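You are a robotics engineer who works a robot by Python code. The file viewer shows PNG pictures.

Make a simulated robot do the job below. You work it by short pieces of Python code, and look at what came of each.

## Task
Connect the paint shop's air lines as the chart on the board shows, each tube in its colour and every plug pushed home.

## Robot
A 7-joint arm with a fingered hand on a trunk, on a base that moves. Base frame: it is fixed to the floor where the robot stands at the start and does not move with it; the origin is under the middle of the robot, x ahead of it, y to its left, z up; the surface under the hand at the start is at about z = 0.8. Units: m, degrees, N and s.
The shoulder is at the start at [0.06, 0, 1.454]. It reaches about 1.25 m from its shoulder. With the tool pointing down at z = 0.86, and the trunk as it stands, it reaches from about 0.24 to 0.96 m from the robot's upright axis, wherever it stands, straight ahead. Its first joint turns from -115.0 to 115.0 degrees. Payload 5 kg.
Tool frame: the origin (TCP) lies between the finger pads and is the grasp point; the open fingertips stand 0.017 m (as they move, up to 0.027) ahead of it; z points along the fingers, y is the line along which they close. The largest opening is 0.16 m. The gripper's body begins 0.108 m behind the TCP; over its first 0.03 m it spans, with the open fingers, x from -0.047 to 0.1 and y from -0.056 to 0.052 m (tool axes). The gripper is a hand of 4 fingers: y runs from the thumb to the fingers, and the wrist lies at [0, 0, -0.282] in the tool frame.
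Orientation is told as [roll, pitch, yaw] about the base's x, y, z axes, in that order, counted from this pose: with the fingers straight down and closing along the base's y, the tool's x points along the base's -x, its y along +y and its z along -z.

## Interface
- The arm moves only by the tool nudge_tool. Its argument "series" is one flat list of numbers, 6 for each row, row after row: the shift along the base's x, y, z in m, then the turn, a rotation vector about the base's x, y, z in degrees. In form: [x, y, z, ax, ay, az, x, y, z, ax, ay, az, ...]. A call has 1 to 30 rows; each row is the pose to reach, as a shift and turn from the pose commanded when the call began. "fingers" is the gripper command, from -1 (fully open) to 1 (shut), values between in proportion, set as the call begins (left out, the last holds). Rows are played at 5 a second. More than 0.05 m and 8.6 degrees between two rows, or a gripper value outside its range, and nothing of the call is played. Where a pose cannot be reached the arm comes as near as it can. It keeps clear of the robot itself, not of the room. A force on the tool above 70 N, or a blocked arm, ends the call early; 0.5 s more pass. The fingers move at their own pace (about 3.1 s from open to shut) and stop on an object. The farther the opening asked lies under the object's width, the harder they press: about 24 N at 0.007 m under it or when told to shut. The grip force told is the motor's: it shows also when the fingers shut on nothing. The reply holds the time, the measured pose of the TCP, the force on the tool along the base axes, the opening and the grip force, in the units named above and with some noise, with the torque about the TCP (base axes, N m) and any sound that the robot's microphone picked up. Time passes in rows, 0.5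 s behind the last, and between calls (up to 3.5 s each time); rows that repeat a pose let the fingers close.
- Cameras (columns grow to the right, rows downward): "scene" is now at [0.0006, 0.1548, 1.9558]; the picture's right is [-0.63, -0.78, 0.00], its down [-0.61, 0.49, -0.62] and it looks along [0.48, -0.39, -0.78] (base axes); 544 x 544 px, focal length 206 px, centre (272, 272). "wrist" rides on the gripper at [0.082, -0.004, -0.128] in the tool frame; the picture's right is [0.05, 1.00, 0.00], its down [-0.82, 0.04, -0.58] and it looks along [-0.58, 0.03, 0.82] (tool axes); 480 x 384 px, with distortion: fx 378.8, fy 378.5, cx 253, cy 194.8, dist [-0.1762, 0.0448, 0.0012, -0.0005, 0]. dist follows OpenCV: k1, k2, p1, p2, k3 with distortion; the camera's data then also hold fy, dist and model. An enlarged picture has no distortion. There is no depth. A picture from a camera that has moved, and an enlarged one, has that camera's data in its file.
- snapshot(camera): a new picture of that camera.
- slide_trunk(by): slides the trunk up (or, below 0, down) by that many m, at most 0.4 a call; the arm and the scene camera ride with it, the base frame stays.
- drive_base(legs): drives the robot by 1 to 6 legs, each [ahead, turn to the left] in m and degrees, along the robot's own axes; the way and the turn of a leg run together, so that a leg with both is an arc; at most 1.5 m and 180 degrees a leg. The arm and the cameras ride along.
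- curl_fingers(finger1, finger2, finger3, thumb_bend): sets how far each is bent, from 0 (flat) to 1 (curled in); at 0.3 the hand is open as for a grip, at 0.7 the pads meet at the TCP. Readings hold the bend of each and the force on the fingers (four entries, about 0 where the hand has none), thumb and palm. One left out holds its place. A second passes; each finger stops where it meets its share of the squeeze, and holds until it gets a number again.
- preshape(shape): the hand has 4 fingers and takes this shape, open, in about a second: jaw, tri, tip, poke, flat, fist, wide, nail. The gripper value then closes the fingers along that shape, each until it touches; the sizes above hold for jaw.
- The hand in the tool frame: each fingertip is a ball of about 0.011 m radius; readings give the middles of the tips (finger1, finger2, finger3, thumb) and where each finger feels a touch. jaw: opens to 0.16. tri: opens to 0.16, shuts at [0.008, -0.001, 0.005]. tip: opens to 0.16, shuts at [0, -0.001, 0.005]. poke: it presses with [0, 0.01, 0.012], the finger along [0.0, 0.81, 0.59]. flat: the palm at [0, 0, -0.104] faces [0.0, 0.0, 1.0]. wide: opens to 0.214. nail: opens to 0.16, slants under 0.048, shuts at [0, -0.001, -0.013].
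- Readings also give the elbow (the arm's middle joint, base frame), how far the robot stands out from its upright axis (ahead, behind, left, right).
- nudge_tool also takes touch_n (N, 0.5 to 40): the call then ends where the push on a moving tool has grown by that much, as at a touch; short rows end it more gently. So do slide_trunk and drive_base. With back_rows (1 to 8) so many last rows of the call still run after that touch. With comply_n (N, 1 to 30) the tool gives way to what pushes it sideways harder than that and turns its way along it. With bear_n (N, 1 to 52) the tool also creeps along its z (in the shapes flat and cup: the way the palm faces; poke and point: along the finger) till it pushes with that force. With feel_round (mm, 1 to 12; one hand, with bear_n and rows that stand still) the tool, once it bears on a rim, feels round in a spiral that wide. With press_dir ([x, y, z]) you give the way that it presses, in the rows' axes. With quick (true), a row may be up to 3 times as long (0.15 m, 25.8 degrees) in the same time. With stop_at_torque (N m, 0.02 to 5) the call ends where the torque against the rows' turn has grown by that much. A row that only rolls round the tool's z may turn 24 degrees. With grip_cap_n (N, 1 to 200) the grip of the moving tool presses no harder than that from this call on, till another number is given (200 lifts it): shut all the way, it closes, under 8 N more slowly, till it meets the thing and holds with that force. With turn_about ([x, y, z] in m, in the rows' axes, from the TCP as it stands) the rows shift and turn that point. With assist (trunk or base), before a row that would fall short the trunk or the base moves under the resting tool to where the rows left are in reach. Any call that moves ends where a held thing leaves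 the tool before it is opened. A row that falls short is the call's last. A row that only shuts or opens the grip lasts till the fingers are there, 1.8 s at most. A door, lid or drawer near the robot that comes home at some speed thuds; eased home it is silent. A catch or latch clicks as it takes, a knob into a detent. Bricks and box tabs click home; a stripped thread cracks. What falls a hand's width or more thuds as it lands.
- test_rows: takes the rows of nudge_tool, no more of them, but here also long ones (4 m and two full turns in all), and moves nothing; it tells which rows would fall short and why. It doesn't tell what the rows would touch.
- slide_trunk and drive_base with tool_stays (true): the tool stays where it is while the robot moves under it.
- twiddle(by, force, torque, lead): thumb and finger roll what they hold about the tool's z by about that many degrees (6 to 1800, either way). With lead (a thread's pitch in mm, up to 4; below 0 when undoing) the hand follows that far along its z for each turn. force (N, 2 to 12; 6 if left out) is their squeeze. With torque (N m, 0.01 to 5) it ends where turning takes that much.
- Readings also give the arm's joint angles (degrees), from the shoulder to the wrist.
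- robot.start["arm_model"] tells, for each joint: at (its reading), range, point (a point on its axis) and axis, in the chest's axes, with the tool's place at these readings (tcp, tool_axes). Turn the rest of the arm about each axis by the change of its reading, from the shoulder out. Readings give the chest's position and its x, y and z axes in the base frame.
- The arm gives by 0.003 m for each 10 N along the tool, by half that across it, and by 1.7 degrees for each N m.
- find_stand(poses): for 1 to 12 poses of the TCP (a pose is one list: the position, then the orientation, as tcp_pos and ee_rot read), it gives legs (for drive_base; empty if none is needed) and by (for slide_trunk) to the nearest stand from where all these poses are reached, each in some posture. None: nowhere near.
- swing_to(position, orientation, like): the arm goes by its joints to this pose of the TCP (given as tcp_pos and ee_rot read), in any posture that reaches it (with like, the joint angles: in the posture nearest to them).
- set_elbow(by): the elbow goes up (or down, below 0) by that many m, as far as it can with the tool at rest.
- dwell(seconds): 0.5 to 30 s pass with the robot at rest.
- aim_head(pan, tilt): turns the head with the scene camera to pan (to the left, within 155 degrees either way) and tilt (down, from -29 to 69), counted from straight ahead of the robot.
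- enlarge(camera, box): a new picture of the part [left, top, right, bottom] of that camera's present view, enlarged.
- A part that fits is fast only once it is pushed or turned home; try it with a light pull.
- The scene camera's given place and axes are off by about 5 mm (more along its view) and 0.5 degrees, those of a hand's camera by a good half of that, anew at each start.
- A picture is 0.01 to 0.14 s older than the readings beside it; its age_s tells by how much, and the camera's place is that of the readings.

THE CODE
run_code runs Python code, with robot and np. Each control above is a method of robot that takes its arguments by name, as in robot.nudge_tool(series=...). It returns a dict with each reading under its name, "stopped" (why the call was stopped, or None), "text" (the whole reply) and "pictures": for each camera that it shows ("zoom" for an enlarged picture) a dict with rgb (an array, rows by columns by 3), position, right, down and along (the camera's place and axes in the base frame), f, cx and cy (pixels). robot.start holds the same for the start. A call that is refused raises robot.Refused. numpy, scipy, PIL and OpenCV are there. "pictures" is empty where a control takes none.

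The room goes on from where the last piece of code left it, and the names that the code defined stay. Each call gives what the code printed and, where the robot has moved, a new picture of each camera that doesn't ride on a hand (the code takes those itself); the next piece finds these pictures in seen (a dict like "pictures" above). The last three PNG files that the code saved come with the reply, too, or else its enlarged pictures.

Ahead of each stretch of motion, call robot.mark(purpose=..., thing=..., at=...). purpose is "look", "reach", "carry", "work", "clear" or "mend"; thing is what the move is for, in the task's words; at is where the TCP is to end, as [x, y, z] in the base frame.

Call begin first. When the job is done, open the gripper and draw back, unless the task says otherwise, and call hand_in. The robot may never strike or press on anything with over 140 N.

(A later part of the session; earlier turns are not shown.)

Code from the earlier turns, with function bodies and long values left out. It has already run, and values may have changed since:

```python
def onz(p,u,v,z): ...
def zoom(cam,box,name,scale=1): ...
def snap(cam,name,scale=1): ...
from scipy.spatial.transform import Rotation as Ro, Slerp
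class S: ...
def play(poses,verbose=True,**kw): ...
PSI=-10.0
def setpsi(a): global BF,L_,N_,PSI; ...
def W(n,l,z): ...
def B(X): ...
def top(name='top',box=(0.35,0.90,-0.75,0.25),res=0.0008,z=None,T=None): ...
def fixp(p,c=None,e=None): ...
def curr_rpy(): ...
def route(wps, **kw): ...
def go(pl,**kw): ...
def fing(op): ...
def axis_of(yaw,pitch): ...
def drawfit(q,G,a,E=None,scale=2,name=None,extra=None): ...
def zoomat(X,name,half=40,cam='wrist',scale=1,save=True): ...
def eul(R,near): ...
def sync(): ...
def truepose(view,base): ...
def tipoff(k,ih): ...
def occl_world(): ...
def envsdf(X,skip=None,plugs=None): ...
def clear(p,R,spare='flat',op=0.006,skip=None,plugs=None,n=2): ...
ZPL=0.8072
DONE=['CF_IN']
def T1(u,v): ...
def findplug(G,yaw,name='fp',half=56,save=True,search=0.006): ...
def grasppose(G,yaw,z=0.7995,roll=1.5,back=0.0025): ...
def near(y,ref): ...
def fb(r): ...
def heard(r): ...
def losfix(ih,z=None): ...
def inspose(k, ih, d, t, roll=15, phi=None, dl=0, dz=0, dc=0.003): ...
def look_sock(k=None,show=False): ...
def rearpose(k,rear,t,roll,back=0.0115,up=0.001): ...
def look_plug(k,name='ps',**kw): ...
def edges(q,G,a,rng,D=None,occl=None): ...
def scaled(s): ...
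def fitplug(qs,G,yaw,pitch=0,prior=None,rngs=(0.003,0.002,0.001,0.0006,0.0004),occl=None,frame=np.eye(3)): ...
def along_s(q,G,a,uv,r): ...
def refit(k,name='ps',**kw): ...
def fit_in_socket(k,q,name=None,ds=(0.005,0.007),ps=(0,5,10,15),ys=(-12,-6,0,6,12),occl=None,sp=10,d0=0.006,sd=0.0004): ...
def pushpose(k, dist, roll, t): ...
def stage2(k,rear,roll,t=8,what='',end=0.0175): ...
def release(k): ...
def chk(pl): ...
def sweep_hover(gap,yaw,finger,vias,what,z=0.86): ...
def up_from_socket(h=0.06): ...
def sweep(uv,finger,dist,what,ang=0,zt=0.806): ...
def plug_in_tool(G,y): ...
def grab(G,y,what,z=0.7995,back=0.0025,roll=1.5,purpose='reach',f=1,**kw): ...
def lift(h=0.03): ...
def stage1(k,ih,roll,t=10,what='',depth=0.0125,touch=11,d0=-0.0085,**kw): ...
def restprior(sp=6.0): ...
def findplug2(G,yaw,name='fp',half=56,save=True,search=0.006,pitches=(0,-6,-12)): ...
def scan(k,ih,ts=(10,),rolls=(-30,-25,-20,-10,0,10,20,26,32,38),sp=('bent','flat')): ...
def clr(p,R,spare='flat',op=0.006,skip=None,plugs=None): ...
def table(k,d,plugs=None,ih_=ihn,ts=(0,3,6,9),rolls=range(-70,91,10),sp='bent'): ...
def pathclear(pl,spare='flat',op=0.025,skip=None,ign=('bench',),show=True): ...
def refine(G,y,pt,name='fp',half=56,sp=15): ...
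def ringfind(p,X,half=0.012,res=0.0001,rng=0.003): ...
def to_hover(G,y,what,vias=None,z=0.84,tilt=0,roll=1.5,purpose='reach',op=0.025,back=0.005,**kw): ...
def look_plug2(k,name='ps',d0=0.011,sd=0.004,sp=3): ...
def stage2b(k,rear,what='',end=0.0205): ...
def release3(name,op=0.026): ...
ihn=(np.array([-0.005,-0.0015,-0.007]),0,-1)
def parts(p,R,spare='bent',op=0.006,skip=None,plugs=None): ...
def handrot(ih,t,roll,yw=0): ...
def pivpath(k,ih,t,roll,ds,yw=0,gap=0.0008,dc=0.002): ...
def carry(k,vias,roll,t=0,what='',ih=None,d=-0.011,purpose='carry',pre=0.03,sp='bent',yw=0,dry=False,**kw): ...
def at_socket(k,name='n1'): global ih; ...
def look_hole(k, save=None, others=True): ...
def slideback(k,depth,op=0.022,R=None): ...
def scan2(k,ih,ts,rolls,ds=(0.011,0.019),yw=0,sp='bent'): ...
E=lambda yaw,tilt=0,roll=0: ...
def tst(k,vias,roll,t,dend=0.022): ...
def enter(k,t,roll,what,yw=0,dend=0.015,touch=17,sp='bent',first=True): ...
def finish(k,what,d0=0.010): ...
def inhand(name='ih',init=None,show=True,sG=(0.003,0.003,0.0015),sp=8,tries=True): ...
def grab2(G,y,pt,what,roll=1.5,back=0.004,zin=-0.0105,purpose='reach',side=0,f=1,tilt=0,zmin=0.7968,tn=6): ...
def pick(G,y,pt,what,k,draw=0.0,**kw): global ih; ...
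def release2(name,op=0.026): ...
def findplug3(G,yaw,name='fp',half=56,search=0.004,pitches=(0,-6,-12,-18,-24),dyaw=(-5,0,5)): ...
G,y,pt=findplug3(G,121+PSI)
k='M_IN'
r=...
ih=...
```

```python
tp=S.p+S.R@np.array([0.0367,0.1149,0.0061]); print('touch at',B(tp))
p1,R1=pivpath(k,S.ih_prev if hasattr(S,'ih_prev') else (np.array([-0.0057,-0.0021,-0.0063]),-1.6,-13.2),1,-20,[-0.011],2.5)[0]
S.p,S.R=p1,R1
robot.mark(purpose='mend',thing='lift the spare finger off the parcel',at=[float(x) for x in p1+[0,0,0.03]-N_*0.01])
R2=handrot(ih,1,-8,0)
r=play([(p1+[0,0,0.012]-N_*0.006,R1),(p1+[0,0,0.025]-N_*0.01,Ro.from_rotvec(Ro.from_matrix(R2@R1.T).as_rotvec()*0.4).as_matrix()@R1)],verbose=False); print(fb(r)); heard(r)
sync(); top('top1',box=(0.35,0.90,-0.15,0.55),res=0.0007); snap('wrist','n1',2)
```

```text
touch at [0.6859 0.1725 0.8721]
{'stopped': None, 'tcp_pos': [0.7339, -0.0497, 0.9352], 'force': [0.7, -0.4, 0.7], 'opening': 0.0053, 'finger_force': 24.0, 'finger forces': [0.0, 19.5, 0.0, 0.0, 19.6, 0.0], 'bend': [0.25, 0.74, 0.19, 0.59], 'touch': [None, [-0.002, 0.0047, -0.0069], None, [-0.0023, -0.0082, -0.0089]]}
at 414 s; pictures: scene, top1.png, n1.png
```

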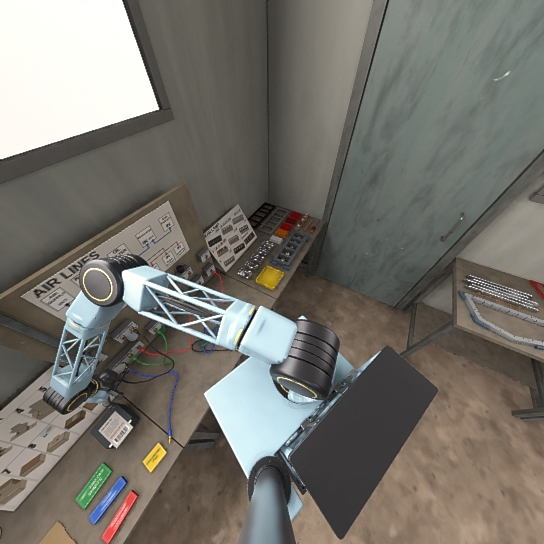

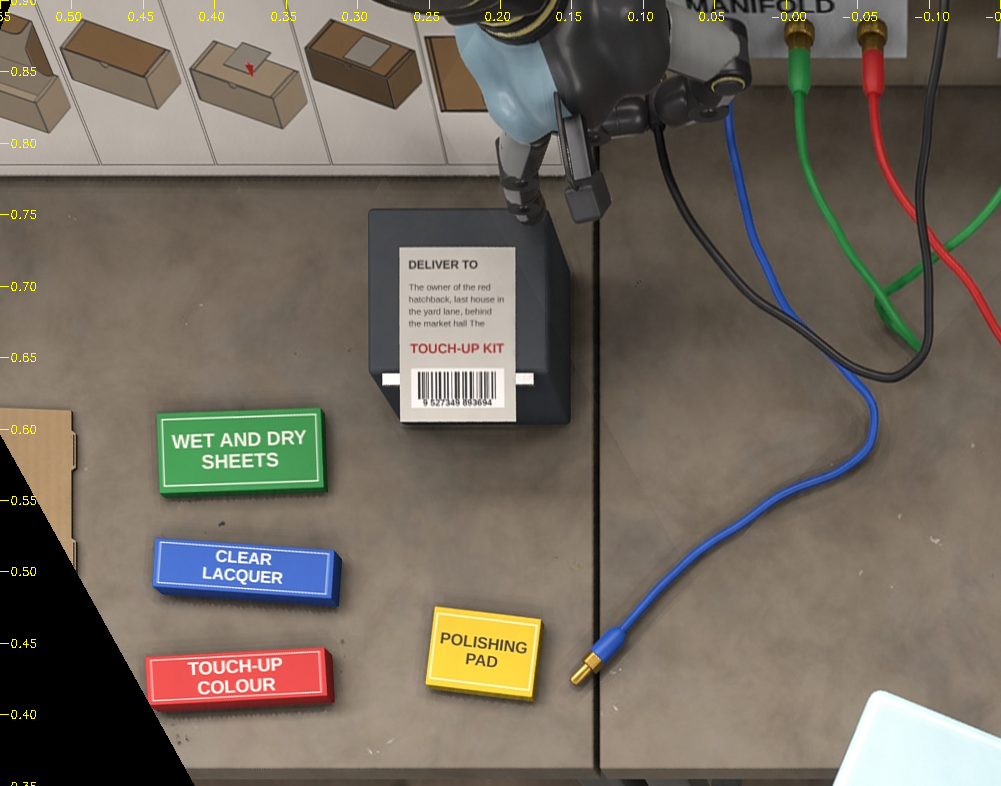

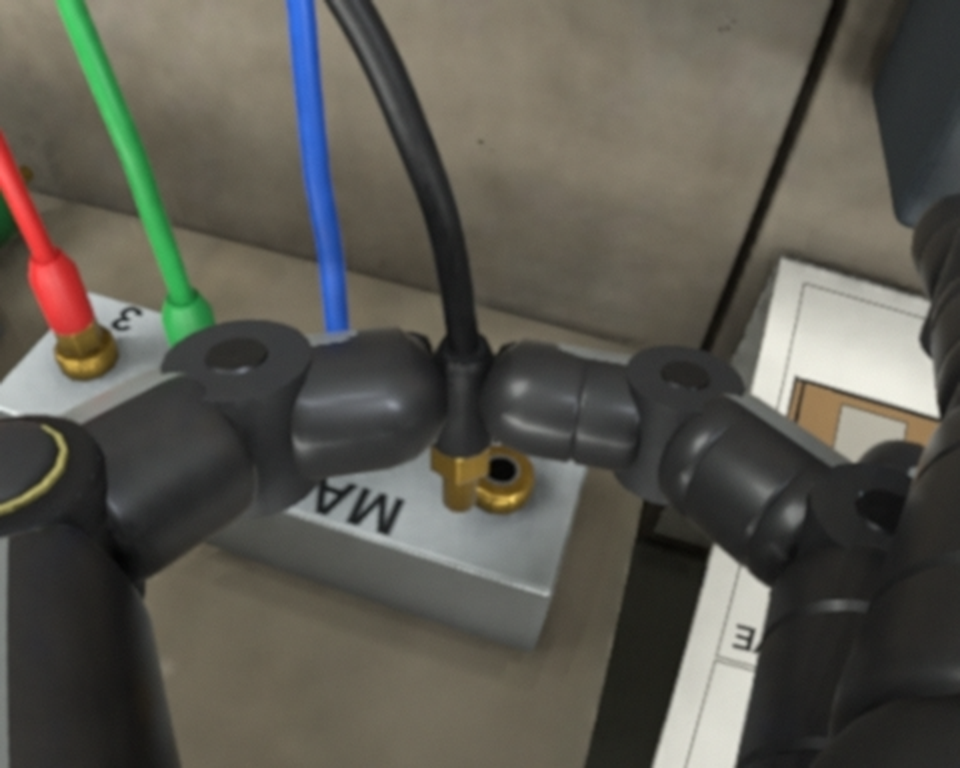

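```python
_envsdf0=envsdf
def envsdf(X,skip=None,plugs=None):
    out=_envsdf0(X,skip,plugs); Y=X@BF
    def box(c,h): d=np.abs(Y-np.array(c))-np.array(h); return np.linalg.norm(np.maximum(d,0),axis=1)+np.minimum(d.max(1),0)
    out['printer']=box([0.6575,0.212,0.836],[0.0555,0.061,0.037])
    out['pad']=box([0.444,0.212,0.808],[0.032,0.042,0.008])
    return out
base=sync(); q=fixp(base)
print(B(onz(q,897/2,217/2,0.872)),B(onz(q,874/2,92/2,0.8003)))
ih=inhand('ih',init=ih,sG=(0.0008,0.003,0.0015),sp=4,show=False)
for d in(-0.008,-0.003,0.003,0.008,0.013,0.018):
    print('d',d)
    for yw in(-3,0,3):
        print('  yw',yw,' '.join('%d:%.0f%s'%((ro,)+(lambda c:(c[0]*1000,c[1][:4]))(clr(*pivpath(k,ih,0,ro,[d],yw)[0],'bent',0.005,skip=k))) for ro in(-24,-20,-17,-14,-11,-8,-4)))
```

```text
[0.7123 0.1522 0.872 ] [0.713  0.1528 0.8003]
in hand G [-5.1 -2.  -7.3] yaw -0.8 pitch -12.2 inl 0.85 score 30 scale 0.989
d -0.008
  yw -3 -24:-4prin -20:-3prin -17:-2prin -14:-1prin -11:0prin -8:2prin -4:1plug
  yw 0 -24:-9prin -20:-7prin -17:-6prin -14:-6prin -11:-4prin -8:-0prin -4:-0plug
  yw 3 -24:-12prin -20:-11prin -17:-11prin -14:-10prin -11:-6prin -8:-1prin -4:-1plug
d -0.003
  yw -3 -24:0prin -20:2prin -17:3prin -14:4prin -11:4plug -8:3plug -4:1plug
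  yw 0 -24:-4prin -20:-3prin -17:-2prin -14:-1prin -11:0prin -8:1plug -4:-1plug
  yw 3 -24:-8prin -20:-7prin -17:-6prin -14:-6prin -11:-4prin -8:-1plug -4:-3plug
d 0.003
  yw -3 -24:5post -20:6plug -17:4plug -14:2plug -11:0plug -8:-1plug -4:-3plug
  yw 0 -24:2prin -20:3prin -17:3plug -14:1plug -11:-1plug -8:-3plug -4:-5plug
  yw 3 -24:-2prin -20:-1prin -17:-0prin -14:-0plug -11:-2plug -8:-4plug -4:-7plug
d 0.008
  yw -3 -24:0post -20:3post -17:3plug -14:1plug -11:-1plug -8:-3plug -4:-6plug
  yw 0 -24:5post -20:5plug -17:2plug -14:0plug -11:-2plug -8:-4plug -4:-7plug
  yw 3 -24:2prin -20:4prin -17:2plug -14:-0plug -11:-2plug -8:-5plug -4:-7plug
d 0.013
  yw -3 -24:-4post -20:-2post -17:0post -14:1plug -11:-2plug -8:-4plug -4:-6plug
  yw 0 -24:0post -20:3post -17:2plug -14:0plug -11:-2plug -8:-4plug -4:-7plug
  yw 3 -24:5post -20:4plug -17:2plug -14:0plug -11:-2plug -8:-4plug -4:-7plug
d 0.018
  yw -3 -24:-9post -20:-6post -17:-4post -14:-2post -11:-2plug -8:-4plug -4:-7plug
  yw 0 -24:-4post -20:-2post -17:0post -14:0boss -11:-2plug -8:-4plug -4:-7plug
  yw 3 -24:0post -20:2boss -17:-1boss -14:-2boss -11:-2plug -8:-4plug -4:-7plug
at 414 s; pictures: 1082_zoom.png
```

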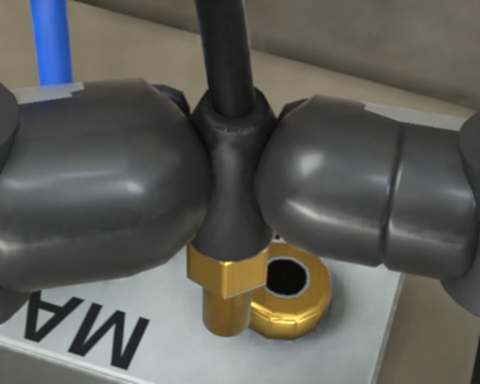

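```python
YW=lambda d: float(np.interp(d,[-0.004,0.003,0.009,0.018],[-6,-3,0,2.5]))
PP=lambda d,dact=None: pivpath(k,ih,1.0,-19.5,[d],YW(d if dact is None else dact))[0]
sync(); p,R=PP(-0.0045); e=eul(R,0)
pl=route([(p+[0,0,0.018]-N_*0.002,e),(p,e)],step=0.008,astep=3,blend=0.004)
c=pathclear(pl,'bent',0.005,skip=k,ign=())
pathclear([PP(d) for d in np.arange(-0.004,0.0185,0.002)],'bent',0.005,skip=k,ign=())
if c>0.001:
    robot.mark(purpose='carry',thing='black tube: plug to manifold IN',at=[float(x) for x in p])
    r=go(pl,touch_n=4,verbose=False); print(fb(r)); heard(r)
    look_hole(k); ih=inhand('ih',init=ih,sG=(0.0008,0.003,0.001),sp=3); tipoff(k,ih)
```

```text
clear 9 4 3 7 6 6 5 printer
clear 6 6 7 6 4 4 4 3 3 4 3 2 posterL
{'stopped': None, 'tcp_pos': [0.7527, -0.0436, 0.9044], 'force': [0.6, 0.7, -1.8], 'opening': 0.0053, 'finger_force': 24.1, 'finger forces': [0.0, 19.7, 0.0, 0.1, 19.6, 0.1], 'bend': [0.25, 0.74, 0.19, 0.59], 'touch': [None, [-0.0015, 0.0046, -0.0068], None, [-0.0019, -0.0079, -0.0088]]}
holes [('M_IN', 0.4, [-0.2, 0.4])] offset [ 0.1 -0.2  0.3]
in hand G [-5.5 -2.1 -6.8] yaw -1.5 pitch -11.8 inl 0.90 score 31 scale 0.996
tip from mouth (n,l,z) mm [-3.   0.9 -0.6] plug yaw -5.4 pitch 3.6
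at 417 s; pictures: scene, ih.png
```

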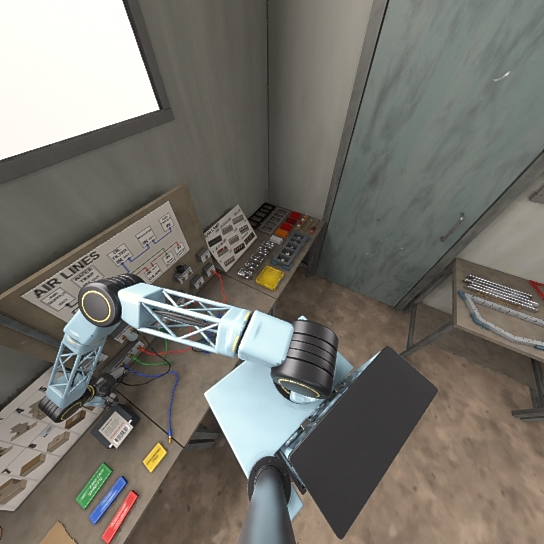

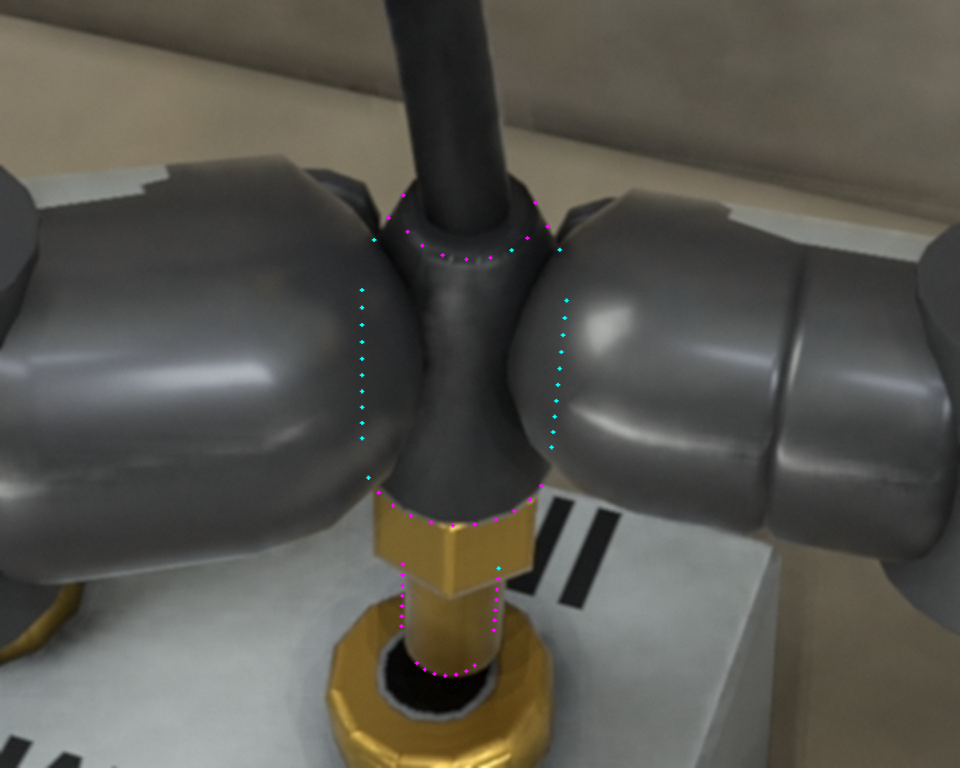

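```python
ih=(np.array([-0.0054,-0.002,-0.0069]),-0.8,-11.8); tipoff(k,ih)
robot.mark(purpose='work',thing='black tube: plug into manifold IN',at=[float(x) for x in PP(0.017)[0]])
r=play([PP(d) for d in(-0.002,0.0005,0.003,0.0045)],touch_n=6,verbose=False); print(fb(r)); heard(r)
if not r['stopped']:
    ds=list(np.arange(0.0065,0.025,0.002))+[0.0255]
    r=play([PP(d,d-min(0.0075,max(0,d-0.006)*0.42)) for d in ds],touch_n=25,verbose=False); print(fb(r)); heard(r)
if r['stopped']: sync(); S.p=S.p-S.off; tipoff(k,ih)
zoom('wrist',[140,160,330,312],'n2',2)
```

```text
tip from mouth (n,l,z) mm [-3.   1.4 -0.7] plug yaw -4.8 pitch 3.4
{'stopped': None, 'tcp_pos': [0.7596, -0.0498, 0.9058], 'force': [-1.2, 0.2, -1.2], 'opening': 0.0049, 'finger_force': 24.2, 'finger forces': [0.0, 20.0, 0.0, 0.0, 19.6, 0.0], 'bend': [0.25, 0.74, 0.19, 0.59], 'touch': [None, [-0.0018, 0.0048, -0.0075], None, [-0.0005, -0.0079, -0.0088]]}
{'stopped': None, 'tcp_pos': [0.7727, -0.0526, 0.9082], 'force': [-18.0, -0.1, 0.6], 'opening': 0.0049, 'finger_force': 23.5, 'finger forces': [0.1, 20.6, 0.1, 0.0, 24.8, 0.0], 'bend': [0.25, 0.74, 0.19, 0.59], 'touch': [None, [-0.0012, 0.0047, -0.007], None, [-0.0033, -0.0079, -0.0063]]}
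['heard: snap']
at 421 s; pictures: scene, n2.png
```

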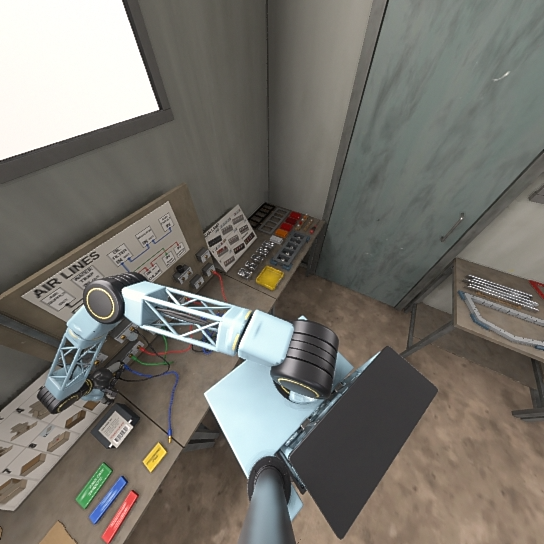

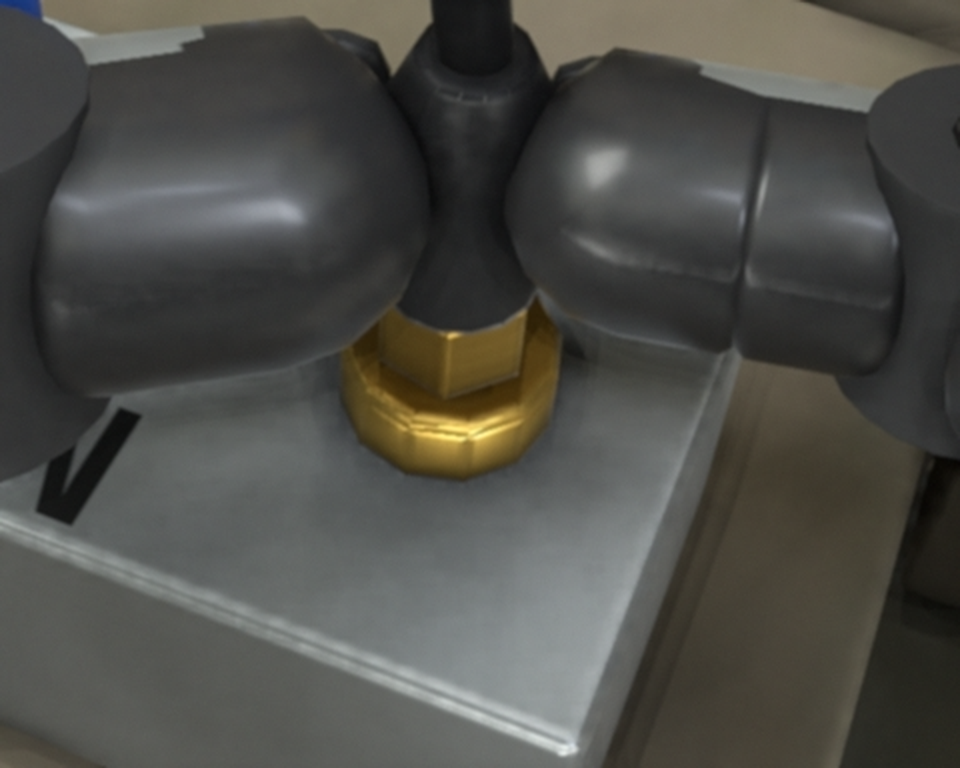

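```python
DONE.append('M_IN')
pl=[(S.p-N_*0.006,S.R),(S.p-N_*0.009,S.R),(S.p-N_*0.012-S.R[:,2]*0.004,S.R),(S.p-N_*0.014-S.R[:,2]*0.014,S.R),(S.p-N_*0.018-S.R[:,2]*0.035,S.R)]
c=min(pathclear(pl,'flat',0.024,skip=k),pathclear(pl,'bent',0.024,skip=k))
if c>-0.001:
    robot.mark(purpose='clear',thing='plug seated in manifold IN',at=[float(x) for x in pl[-1][0]])
    r=play(pl,fingers=fing(0.024),verbose=False); print(fb(r)); heard(r); S.rpy=curr_rpy()
    top('top1'); G=W(0.487,-0.392,ZPL); y=-138+PSI
    scan2('AS',ihn,(0,3),range(-30,50,10),ds=(0.019,))
    r=to_hover(G,y,'second black tube: first plug',vias=[(W(0.66,0.08,1.05),E(-5,-5,-8)),(W(0.52,-0.10,1.06),E(-60,0,0)),(W(0.49,-0.33,0.97),E(-120,0,3))],roll=4)
    if r: G,y,pt=findplug3(G,y,search=0.008,pitches=(0,-6,-12))
```

```text
clear 1 3 5 6 21 bossAS
clear 1 3 6 7 15 bossAS
{'stopped': None, 'tcp_pos': [0.7562, -0.0377, 0.9383], 'force': [0.0, 0.0, 0.6], 'opening': 0.0244, 'finger_force': 0.1, 'finger forces': [0.1, 0.0, 0.0, 0.0, 0.1, 0.1], 'bend': [0.03, 0.69, 0.03, 0.54], 'touch': None}
AS t 0 -30:4 -20:-3 -10:-3 0:-14 10:-3 20:-4 30:3 40:3
AS t 3 -30:9 -20:2 -10:3 0:1 10:3 20:2 30:7 40:6
clear 37 67 96 118 115 108 102 109 121 98 83 84 95 112 146 148 134 130 125 136 147 150 bossAS
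22 {'stopped': None, 'clock': 427.7, 'tcp_pos': [0.4188, -0.4639, 0.843], 'ee_rot': [4.4, 0.2, -147.5], 'force': [-0.4, -0.2, 0.2], 'moment': [0.02, -0.03, 0.01], 'opening': 0.0246, 'finger_force': 0.0, 'joint angles': [26.3, 77.3, 29.5, 121.6, -124.3, 35.8, 134.3]}
plug [ 0.4823 -0.3911  0.8087] yaw -122.8 pitch -6.1 inl 0.98 score 49
at 428 s; pictures: scene, top1.png, n1.png, fp.png
```

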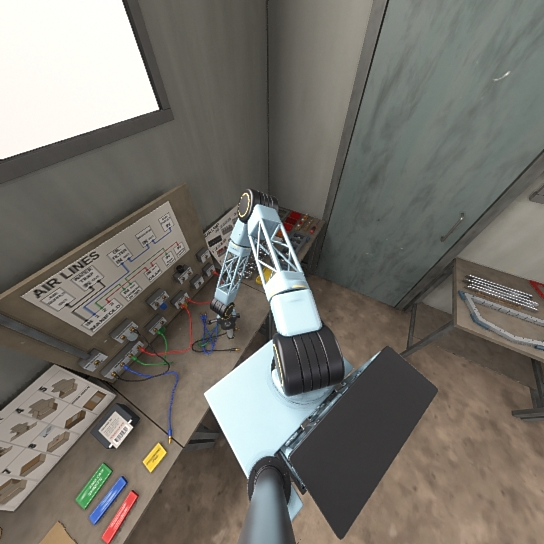

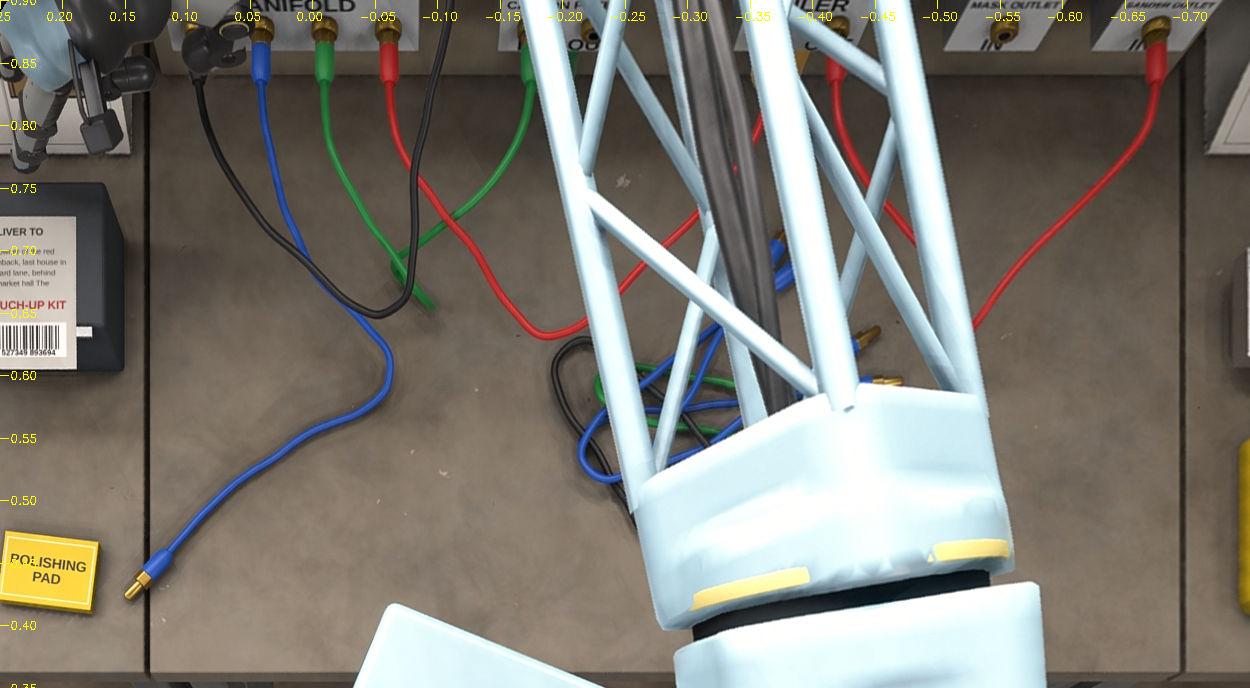

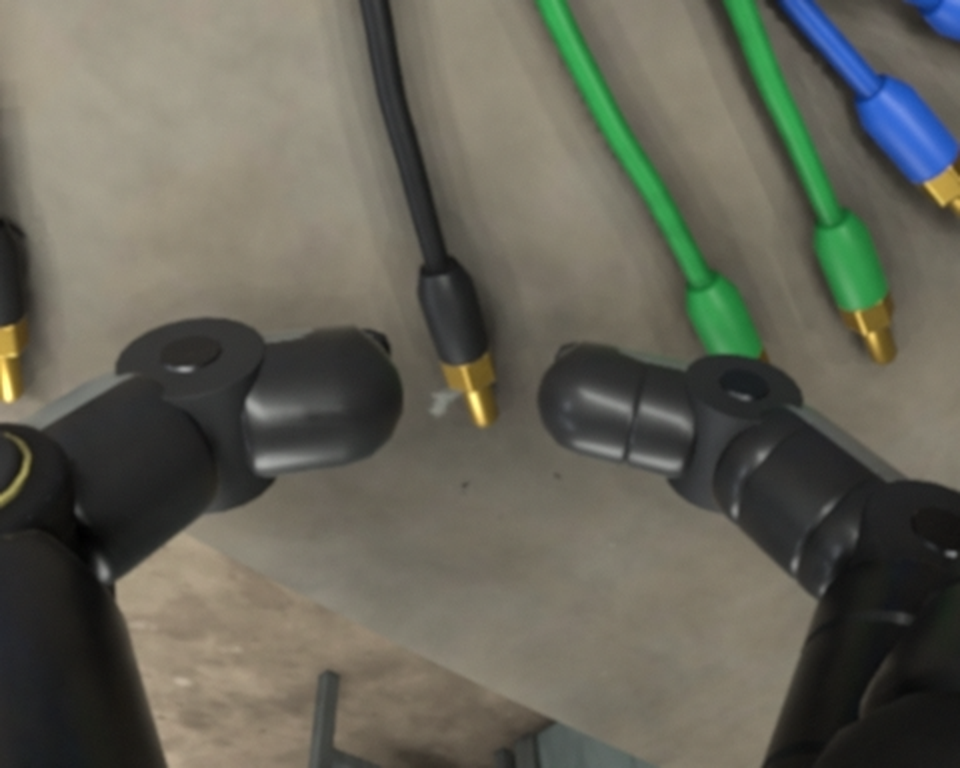

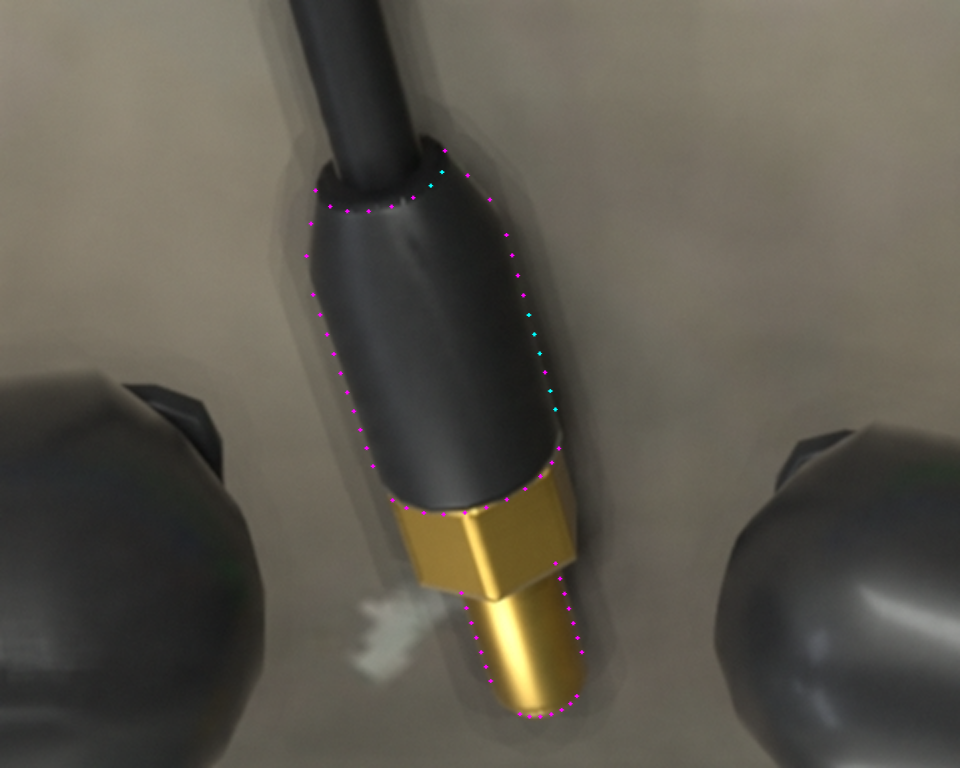

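```python
k='AS'
ok=pick(G,y,pt,'second black tube: first plug',k,roll=4.3,tilt=2)
if ok:
    sync()
    for n_ in(0.51,0.53,0.55):
        pl=route([(W(.485,-.38,0.92),E(-120,-8,2)),(W(n_-0.01,-.34,1.08),E(-110,-20,0)),(W(n_,-.31,1.20),E(-100,-25,0))],step=0.028,blend=0.025)
        if chk(pl):
            r=go(pl,verbose=False); print(len(pl),fb(r),r['joint angles']); heard(r); top('top1'); break
```

```text
{'stopped': None, 'tcp_pos': [0.4148, -0.4649, 0.8012], 'force': [-1.0, 0.4, 0.1], 'opening': 0.0248, 'finger_force': 0.1, 'finger forces': [0.1, 0.0, 0.1, 0.0, 0.3, 0.1], 'bend': [0.02, 0.69, 0.02, 0.54], 'touch': None}
plug in tool [-3.2 -2.9 -8.9]
{'stopped': None, 'tcp_pos': [0.4161, -0.4661, 0.8018], 'force': [1.7, -1.8, 2.5], 'opening': 0.0061, 'finger_force': 24.4, 'finger forces': [2.4, 18.7, 0.8, 0.0, 18.7, 0.0], 'bend': [0.11, 0.74, 0.13, 0.87], 'touch': [[0.0249, 0.1092, 0.0006], [-0.0004, 0.0049, -0.0108], [-0.0321, 0.1009, -0.0024], [-0.0005, -0.0086, -0.0117]]}
expected in hand [-2.2 -3.8 -9.2] [-0.2 -4.1]
in hand G [-3.3 -2.1 -9.7] yaw -0.9 pitch -4.0 inl 0.95 score 34 scale 0.993
{'stopped': None, 'tcp_pos': [0.4163, -0.4656, 0.8258], 'force': [-0.1, -0.5, -0.2], 'opening': 0.0045, 'finger_force': 24.3, 'finger forces': [0.0, 19.0, 0.0, 0.1, 17.4, 0.1], 'bend': [0.27, 0.74, 0.27, 0.87], 'touch': [None, [-0.0001, 0.0043, -0.0048], None, [-0.0039, -0.009, -0.0048]]}
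in hand G [-3.5 -2.5 -6.1] yaw 0.4 pitch -0.5 inl 0.97 score 34 scale 0.990
good grip
15 {'stopped': None, 'tcp_pos': [0.4515, -0.3895, 1.2019], 'force': [0.7, 0.4, -1.9], 'opening': 0.0045, 'finger_force': 23.9, 'finger forces': [0.1, 18.7, 0.0, 0.0, 17.4, 0.0], 'bend': [0.27, 0.74, 0.27, 0.87], 'touch': [None, [0.0009, 0.0044, -0.003], None, [0.0001, -0.0082, -0.0057]]} [6.7, 33.8, 40.3, 131.4, -62.7, 52.4, 71.0]
at 437 s; pictures: scene, ih.png, top1.png
```

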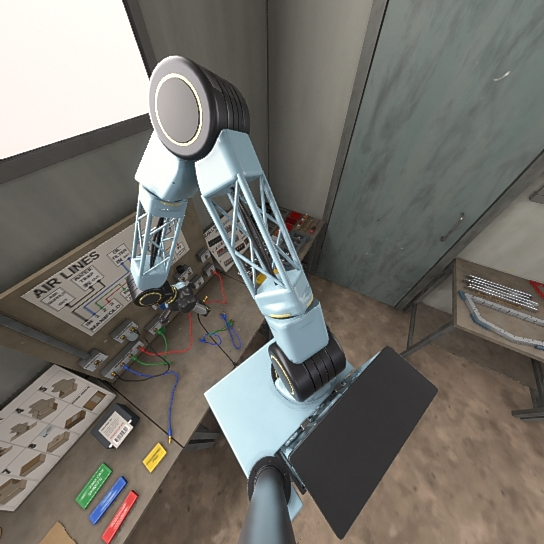

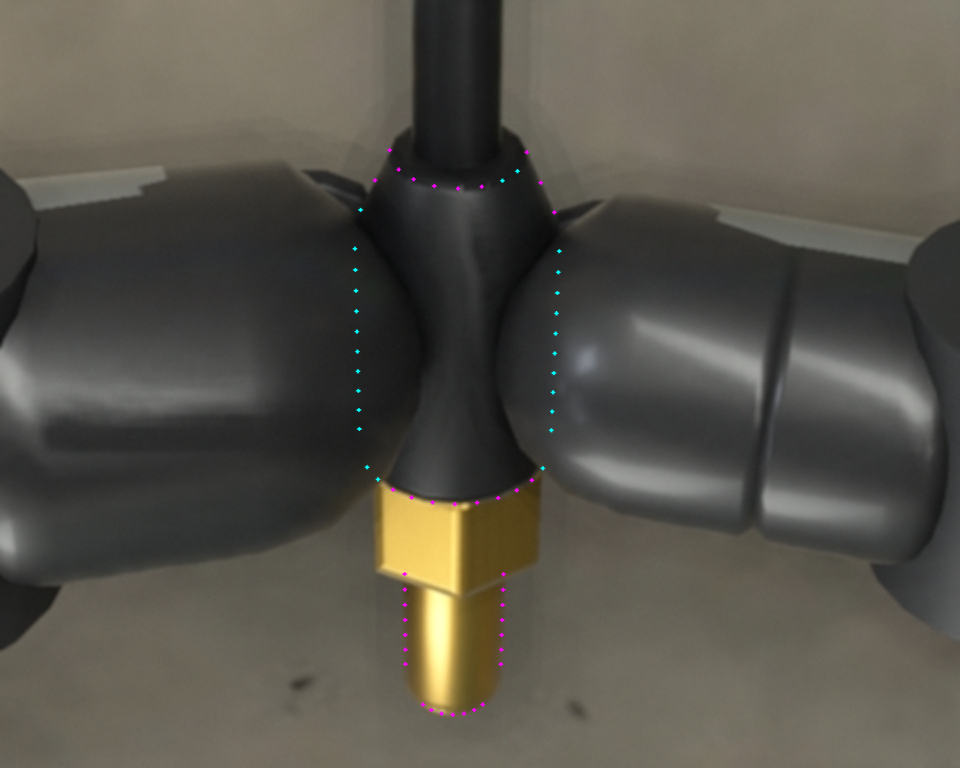

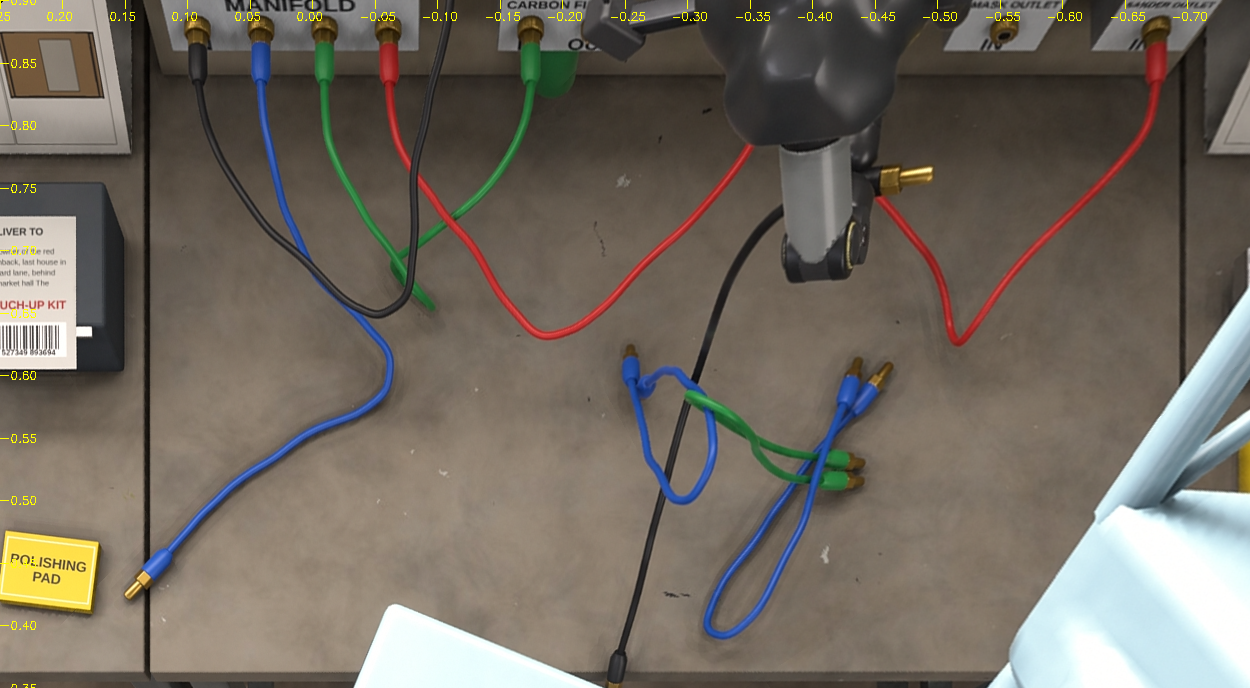

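```python
import inspect
sync()
print(B(S.p), curr_rpy())
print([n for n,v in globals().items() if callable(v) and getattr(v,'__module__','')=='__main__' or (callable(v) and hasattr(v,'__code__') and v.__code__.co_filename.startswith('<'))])
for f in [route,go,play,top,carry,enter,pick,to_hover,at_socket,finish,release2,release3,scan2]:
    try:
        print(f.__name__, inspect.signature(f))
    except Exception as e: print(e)
top('t0.png')
snap('scene')
```

```text
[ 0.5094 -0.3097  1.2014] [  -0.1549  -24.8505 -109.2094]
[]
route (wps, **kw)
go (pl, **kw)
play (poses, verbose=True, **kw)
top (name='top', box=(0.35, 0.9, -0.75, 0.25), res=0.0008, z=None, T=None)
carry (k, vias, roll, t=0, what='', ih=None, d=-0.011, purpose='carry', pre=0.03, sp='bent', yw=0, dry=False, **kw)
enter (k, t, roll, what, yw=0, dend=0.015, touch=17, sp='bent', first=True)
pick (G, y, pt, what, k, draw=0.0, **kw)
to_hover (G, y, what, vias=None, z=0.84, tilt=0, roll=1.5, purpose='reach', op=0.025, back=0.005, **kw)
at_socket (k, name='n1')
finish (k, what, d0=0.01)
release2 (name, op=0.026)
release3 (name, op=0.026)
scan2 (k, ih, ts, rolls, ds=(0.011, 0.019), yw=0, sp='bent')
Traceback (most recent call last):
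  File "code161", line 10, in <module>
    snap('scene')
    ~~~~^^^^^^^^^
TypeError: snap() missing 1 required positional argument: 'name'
at 437 s; pictures: t0.png.png
```

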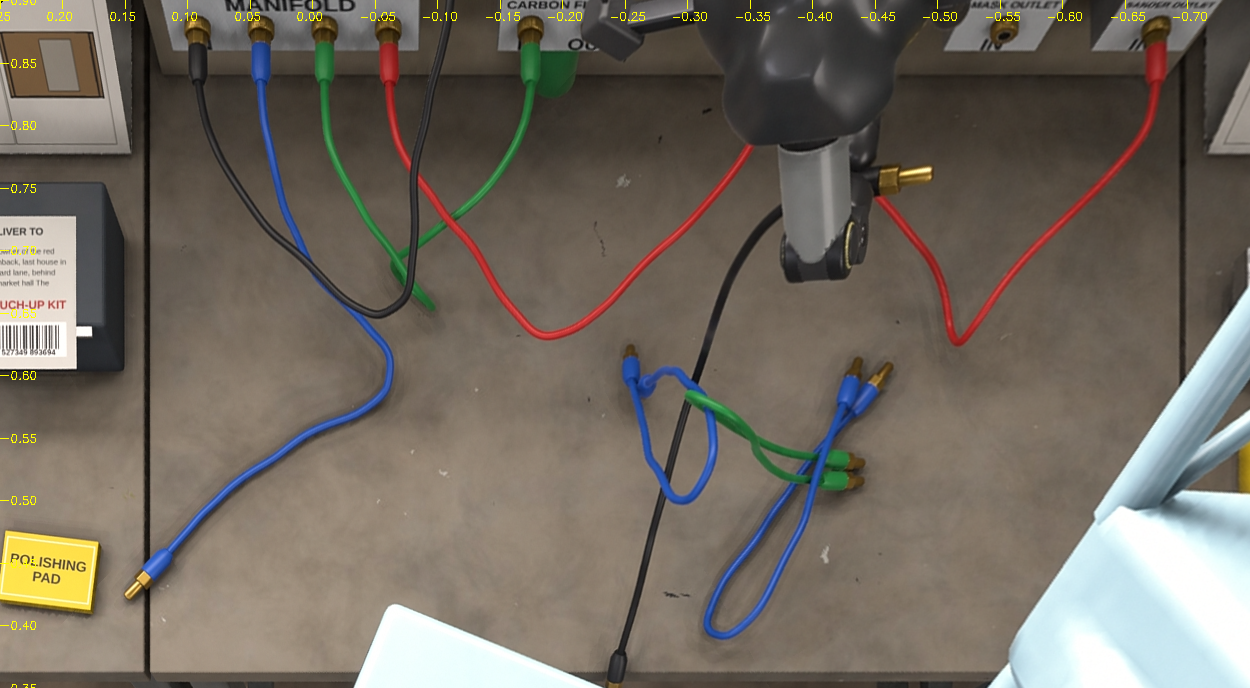

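```python
names=[n for n,v in list(globals().items()) if callable(v) and hasattr(v,'__code__') and v.__code__.co_filename.startswith('code')]
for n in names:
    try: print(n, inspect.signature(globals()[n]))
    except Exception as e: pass
zoomat(W(0.48,-0.3,0.87),'z1',50)
snap('wrist','w1')
```

```text
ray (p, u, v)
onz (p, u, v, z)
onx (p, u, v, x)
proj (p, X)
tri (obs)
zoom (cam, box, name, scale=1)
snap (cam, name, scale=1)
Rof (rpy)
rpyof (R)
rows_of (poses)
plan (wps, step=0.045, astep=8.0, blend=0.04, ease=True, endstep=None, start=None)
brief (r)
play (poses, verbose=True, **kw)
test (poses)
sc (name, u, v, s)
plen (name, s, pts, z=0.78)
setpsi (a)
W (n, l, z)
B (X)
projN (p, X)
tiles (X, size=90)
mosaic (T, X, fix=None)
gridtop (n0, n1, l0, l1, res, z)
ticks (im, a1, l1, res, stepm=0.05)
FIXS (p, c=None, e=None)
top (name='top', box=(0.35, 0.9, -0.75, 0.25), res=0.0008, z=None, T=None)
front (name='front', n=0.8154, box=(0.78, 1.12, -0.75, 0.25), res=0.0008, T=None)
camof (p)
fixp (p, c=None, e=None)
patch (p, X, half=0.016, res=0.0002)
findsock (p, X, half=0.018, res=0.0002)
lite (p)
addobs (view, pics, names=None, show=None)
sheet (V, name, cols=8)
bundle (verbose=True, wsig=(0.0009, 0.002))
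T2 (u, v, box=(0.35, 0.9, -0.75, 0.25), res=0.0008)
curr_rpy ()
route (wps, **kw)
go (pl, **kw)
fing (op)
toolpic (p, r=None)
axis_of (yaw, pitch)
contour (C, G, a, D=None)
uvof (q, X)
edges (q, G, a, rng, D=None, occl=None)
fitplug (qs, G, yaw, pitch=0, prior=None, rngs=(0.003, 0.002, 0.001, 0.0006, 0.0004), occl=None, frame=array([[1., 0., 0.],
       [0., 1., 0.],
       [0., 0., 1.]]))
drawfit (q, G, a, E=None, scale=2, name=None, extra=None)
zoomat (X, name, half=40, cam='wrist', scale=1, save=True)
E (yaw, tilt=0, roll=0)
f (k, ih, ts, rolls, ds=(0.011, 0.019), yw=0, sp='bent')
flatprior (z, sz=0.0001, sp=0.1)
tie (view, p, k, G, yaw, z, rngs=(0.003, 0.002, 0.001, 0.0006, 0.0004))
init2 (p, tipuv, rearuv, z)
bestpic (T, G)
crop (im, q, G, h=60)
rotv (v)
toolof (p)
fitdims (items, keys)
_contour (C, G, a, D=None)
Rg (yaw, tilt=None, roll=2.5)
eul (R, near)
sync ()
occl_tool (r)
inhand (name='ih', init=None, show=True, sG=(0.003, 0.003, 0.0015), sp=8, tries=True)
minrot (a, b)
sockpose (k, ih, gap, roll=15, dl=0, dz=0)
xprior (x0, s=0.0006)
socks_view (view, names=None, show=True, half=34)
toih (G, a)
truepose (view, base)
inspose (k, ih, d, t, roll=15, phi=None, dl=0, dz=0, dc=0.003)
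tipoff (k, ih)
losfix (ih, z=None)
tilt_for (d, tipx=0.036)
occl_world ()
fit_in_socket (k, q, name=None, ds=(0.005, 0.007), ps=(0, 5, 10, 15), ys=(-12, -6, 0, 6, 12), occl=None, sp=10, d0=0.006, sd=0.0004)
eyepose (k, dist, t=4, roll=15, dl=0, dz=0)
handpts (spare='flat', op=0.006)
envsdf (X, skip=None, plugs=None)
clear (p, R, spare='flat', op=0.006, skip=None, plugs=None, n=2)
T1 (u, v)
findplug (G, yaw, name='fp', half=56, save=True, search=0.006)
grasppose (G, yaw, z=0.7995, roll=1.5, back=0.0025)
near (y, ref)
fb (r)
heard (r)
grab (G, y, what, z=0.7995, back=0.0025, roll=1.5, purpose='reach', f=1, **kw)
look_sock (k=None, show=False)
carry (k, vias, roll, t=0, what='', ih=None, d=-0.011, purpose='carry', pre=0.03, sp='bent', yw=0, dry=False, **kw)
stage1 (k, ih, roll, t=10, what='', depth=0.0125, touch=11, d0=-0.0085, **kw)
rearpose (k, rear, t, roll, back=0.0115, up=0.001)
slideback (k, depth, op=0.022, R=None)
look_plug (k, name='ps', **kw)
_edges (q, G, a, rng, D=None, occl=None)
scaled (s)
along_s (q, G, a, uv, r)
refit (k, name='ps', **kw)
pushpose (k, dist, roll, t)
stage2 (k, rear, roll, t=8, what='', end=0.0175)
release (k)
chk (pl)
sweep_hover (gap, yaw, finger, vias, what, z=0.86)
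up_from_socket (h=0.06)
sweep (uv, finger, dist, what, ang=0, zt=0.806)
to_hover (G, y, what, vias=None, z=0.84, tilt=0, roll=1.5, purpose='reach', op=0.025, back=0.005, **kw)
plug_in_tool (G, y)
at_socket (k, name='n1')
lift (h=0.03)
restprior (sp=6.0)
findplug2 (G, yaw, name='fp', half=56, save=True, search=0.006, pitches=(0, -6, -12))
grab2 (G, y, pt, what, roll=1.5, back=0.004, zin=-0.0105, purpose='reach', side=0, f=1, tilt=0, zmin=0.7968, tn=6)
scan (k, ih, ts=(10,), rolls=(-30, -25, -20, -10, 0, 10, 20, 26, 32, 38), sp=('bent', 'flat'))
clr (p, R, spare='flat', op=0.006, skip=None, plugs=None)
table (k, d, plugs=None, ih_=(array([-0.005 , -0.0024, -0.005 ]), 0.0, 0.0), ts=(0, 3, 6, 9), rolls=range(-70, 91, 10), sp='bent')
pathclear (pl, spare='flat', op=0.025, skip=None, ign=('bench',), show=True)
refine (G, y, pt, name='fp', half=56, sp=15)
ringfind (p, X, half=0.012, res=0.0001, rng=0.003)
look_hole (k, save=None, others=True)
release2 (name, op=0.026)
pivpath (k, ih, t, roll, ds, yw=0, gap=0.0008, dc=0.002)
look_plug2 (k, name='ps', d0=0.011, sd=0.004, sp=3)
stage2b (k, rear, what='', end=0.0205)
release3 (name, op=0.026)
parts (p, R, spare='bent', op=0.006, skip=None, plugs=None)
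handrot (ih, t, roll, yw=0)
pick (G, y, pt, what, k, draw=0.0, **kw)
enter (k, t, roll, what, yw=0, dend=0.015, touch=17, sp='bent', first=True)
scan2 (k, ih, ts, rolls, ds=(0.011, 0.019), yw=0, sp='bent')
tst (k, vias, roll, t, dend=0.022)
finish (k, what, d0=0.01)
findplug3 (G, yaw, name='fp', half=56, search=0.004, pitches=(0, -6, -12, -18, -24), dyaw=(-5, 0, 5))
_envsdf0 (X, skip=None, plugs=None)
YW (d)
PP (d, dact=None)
at 437 s; pictures: z1.png, w1.png
```

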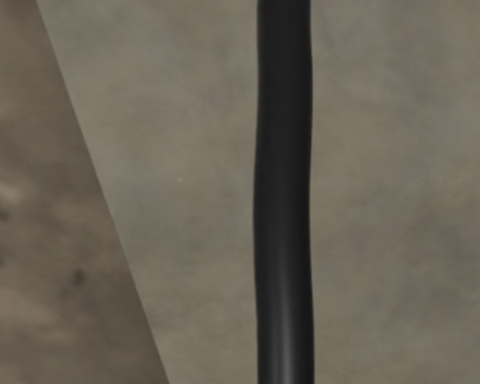

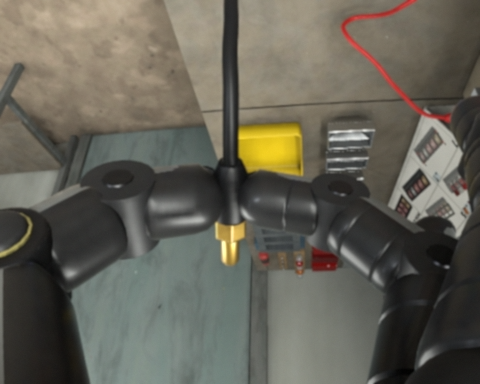

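```python
zoomat(W(0.48,-0.3,0.87),'z1',45,cam='scene',scale=2)
snap('scene','s1',2)
print(S.last['tcp_pos'],S.last.get('opening'))
print(list(S.last.keys()))
```

```text
[0.4515, -0.3895, 1.2019] 0.0045
['stopped', 'text', 'clock', 'tcp_pos', 'ee_rot', 'force', 'moment', 'opening', 'finger_force', 'shape', 'bend', 'finger forces', 'fingertips', 'touch', 'joint angles', 'elbow', "joints allow a turn about the tool's z of", 'trunk travel left (down, up)', 'robot x, y, heading', 'stands out', 'chest position', 'chest axes', 'head pan, tilt', 'pictures']
at 437 s; pictures: z1.png, s1.png
```

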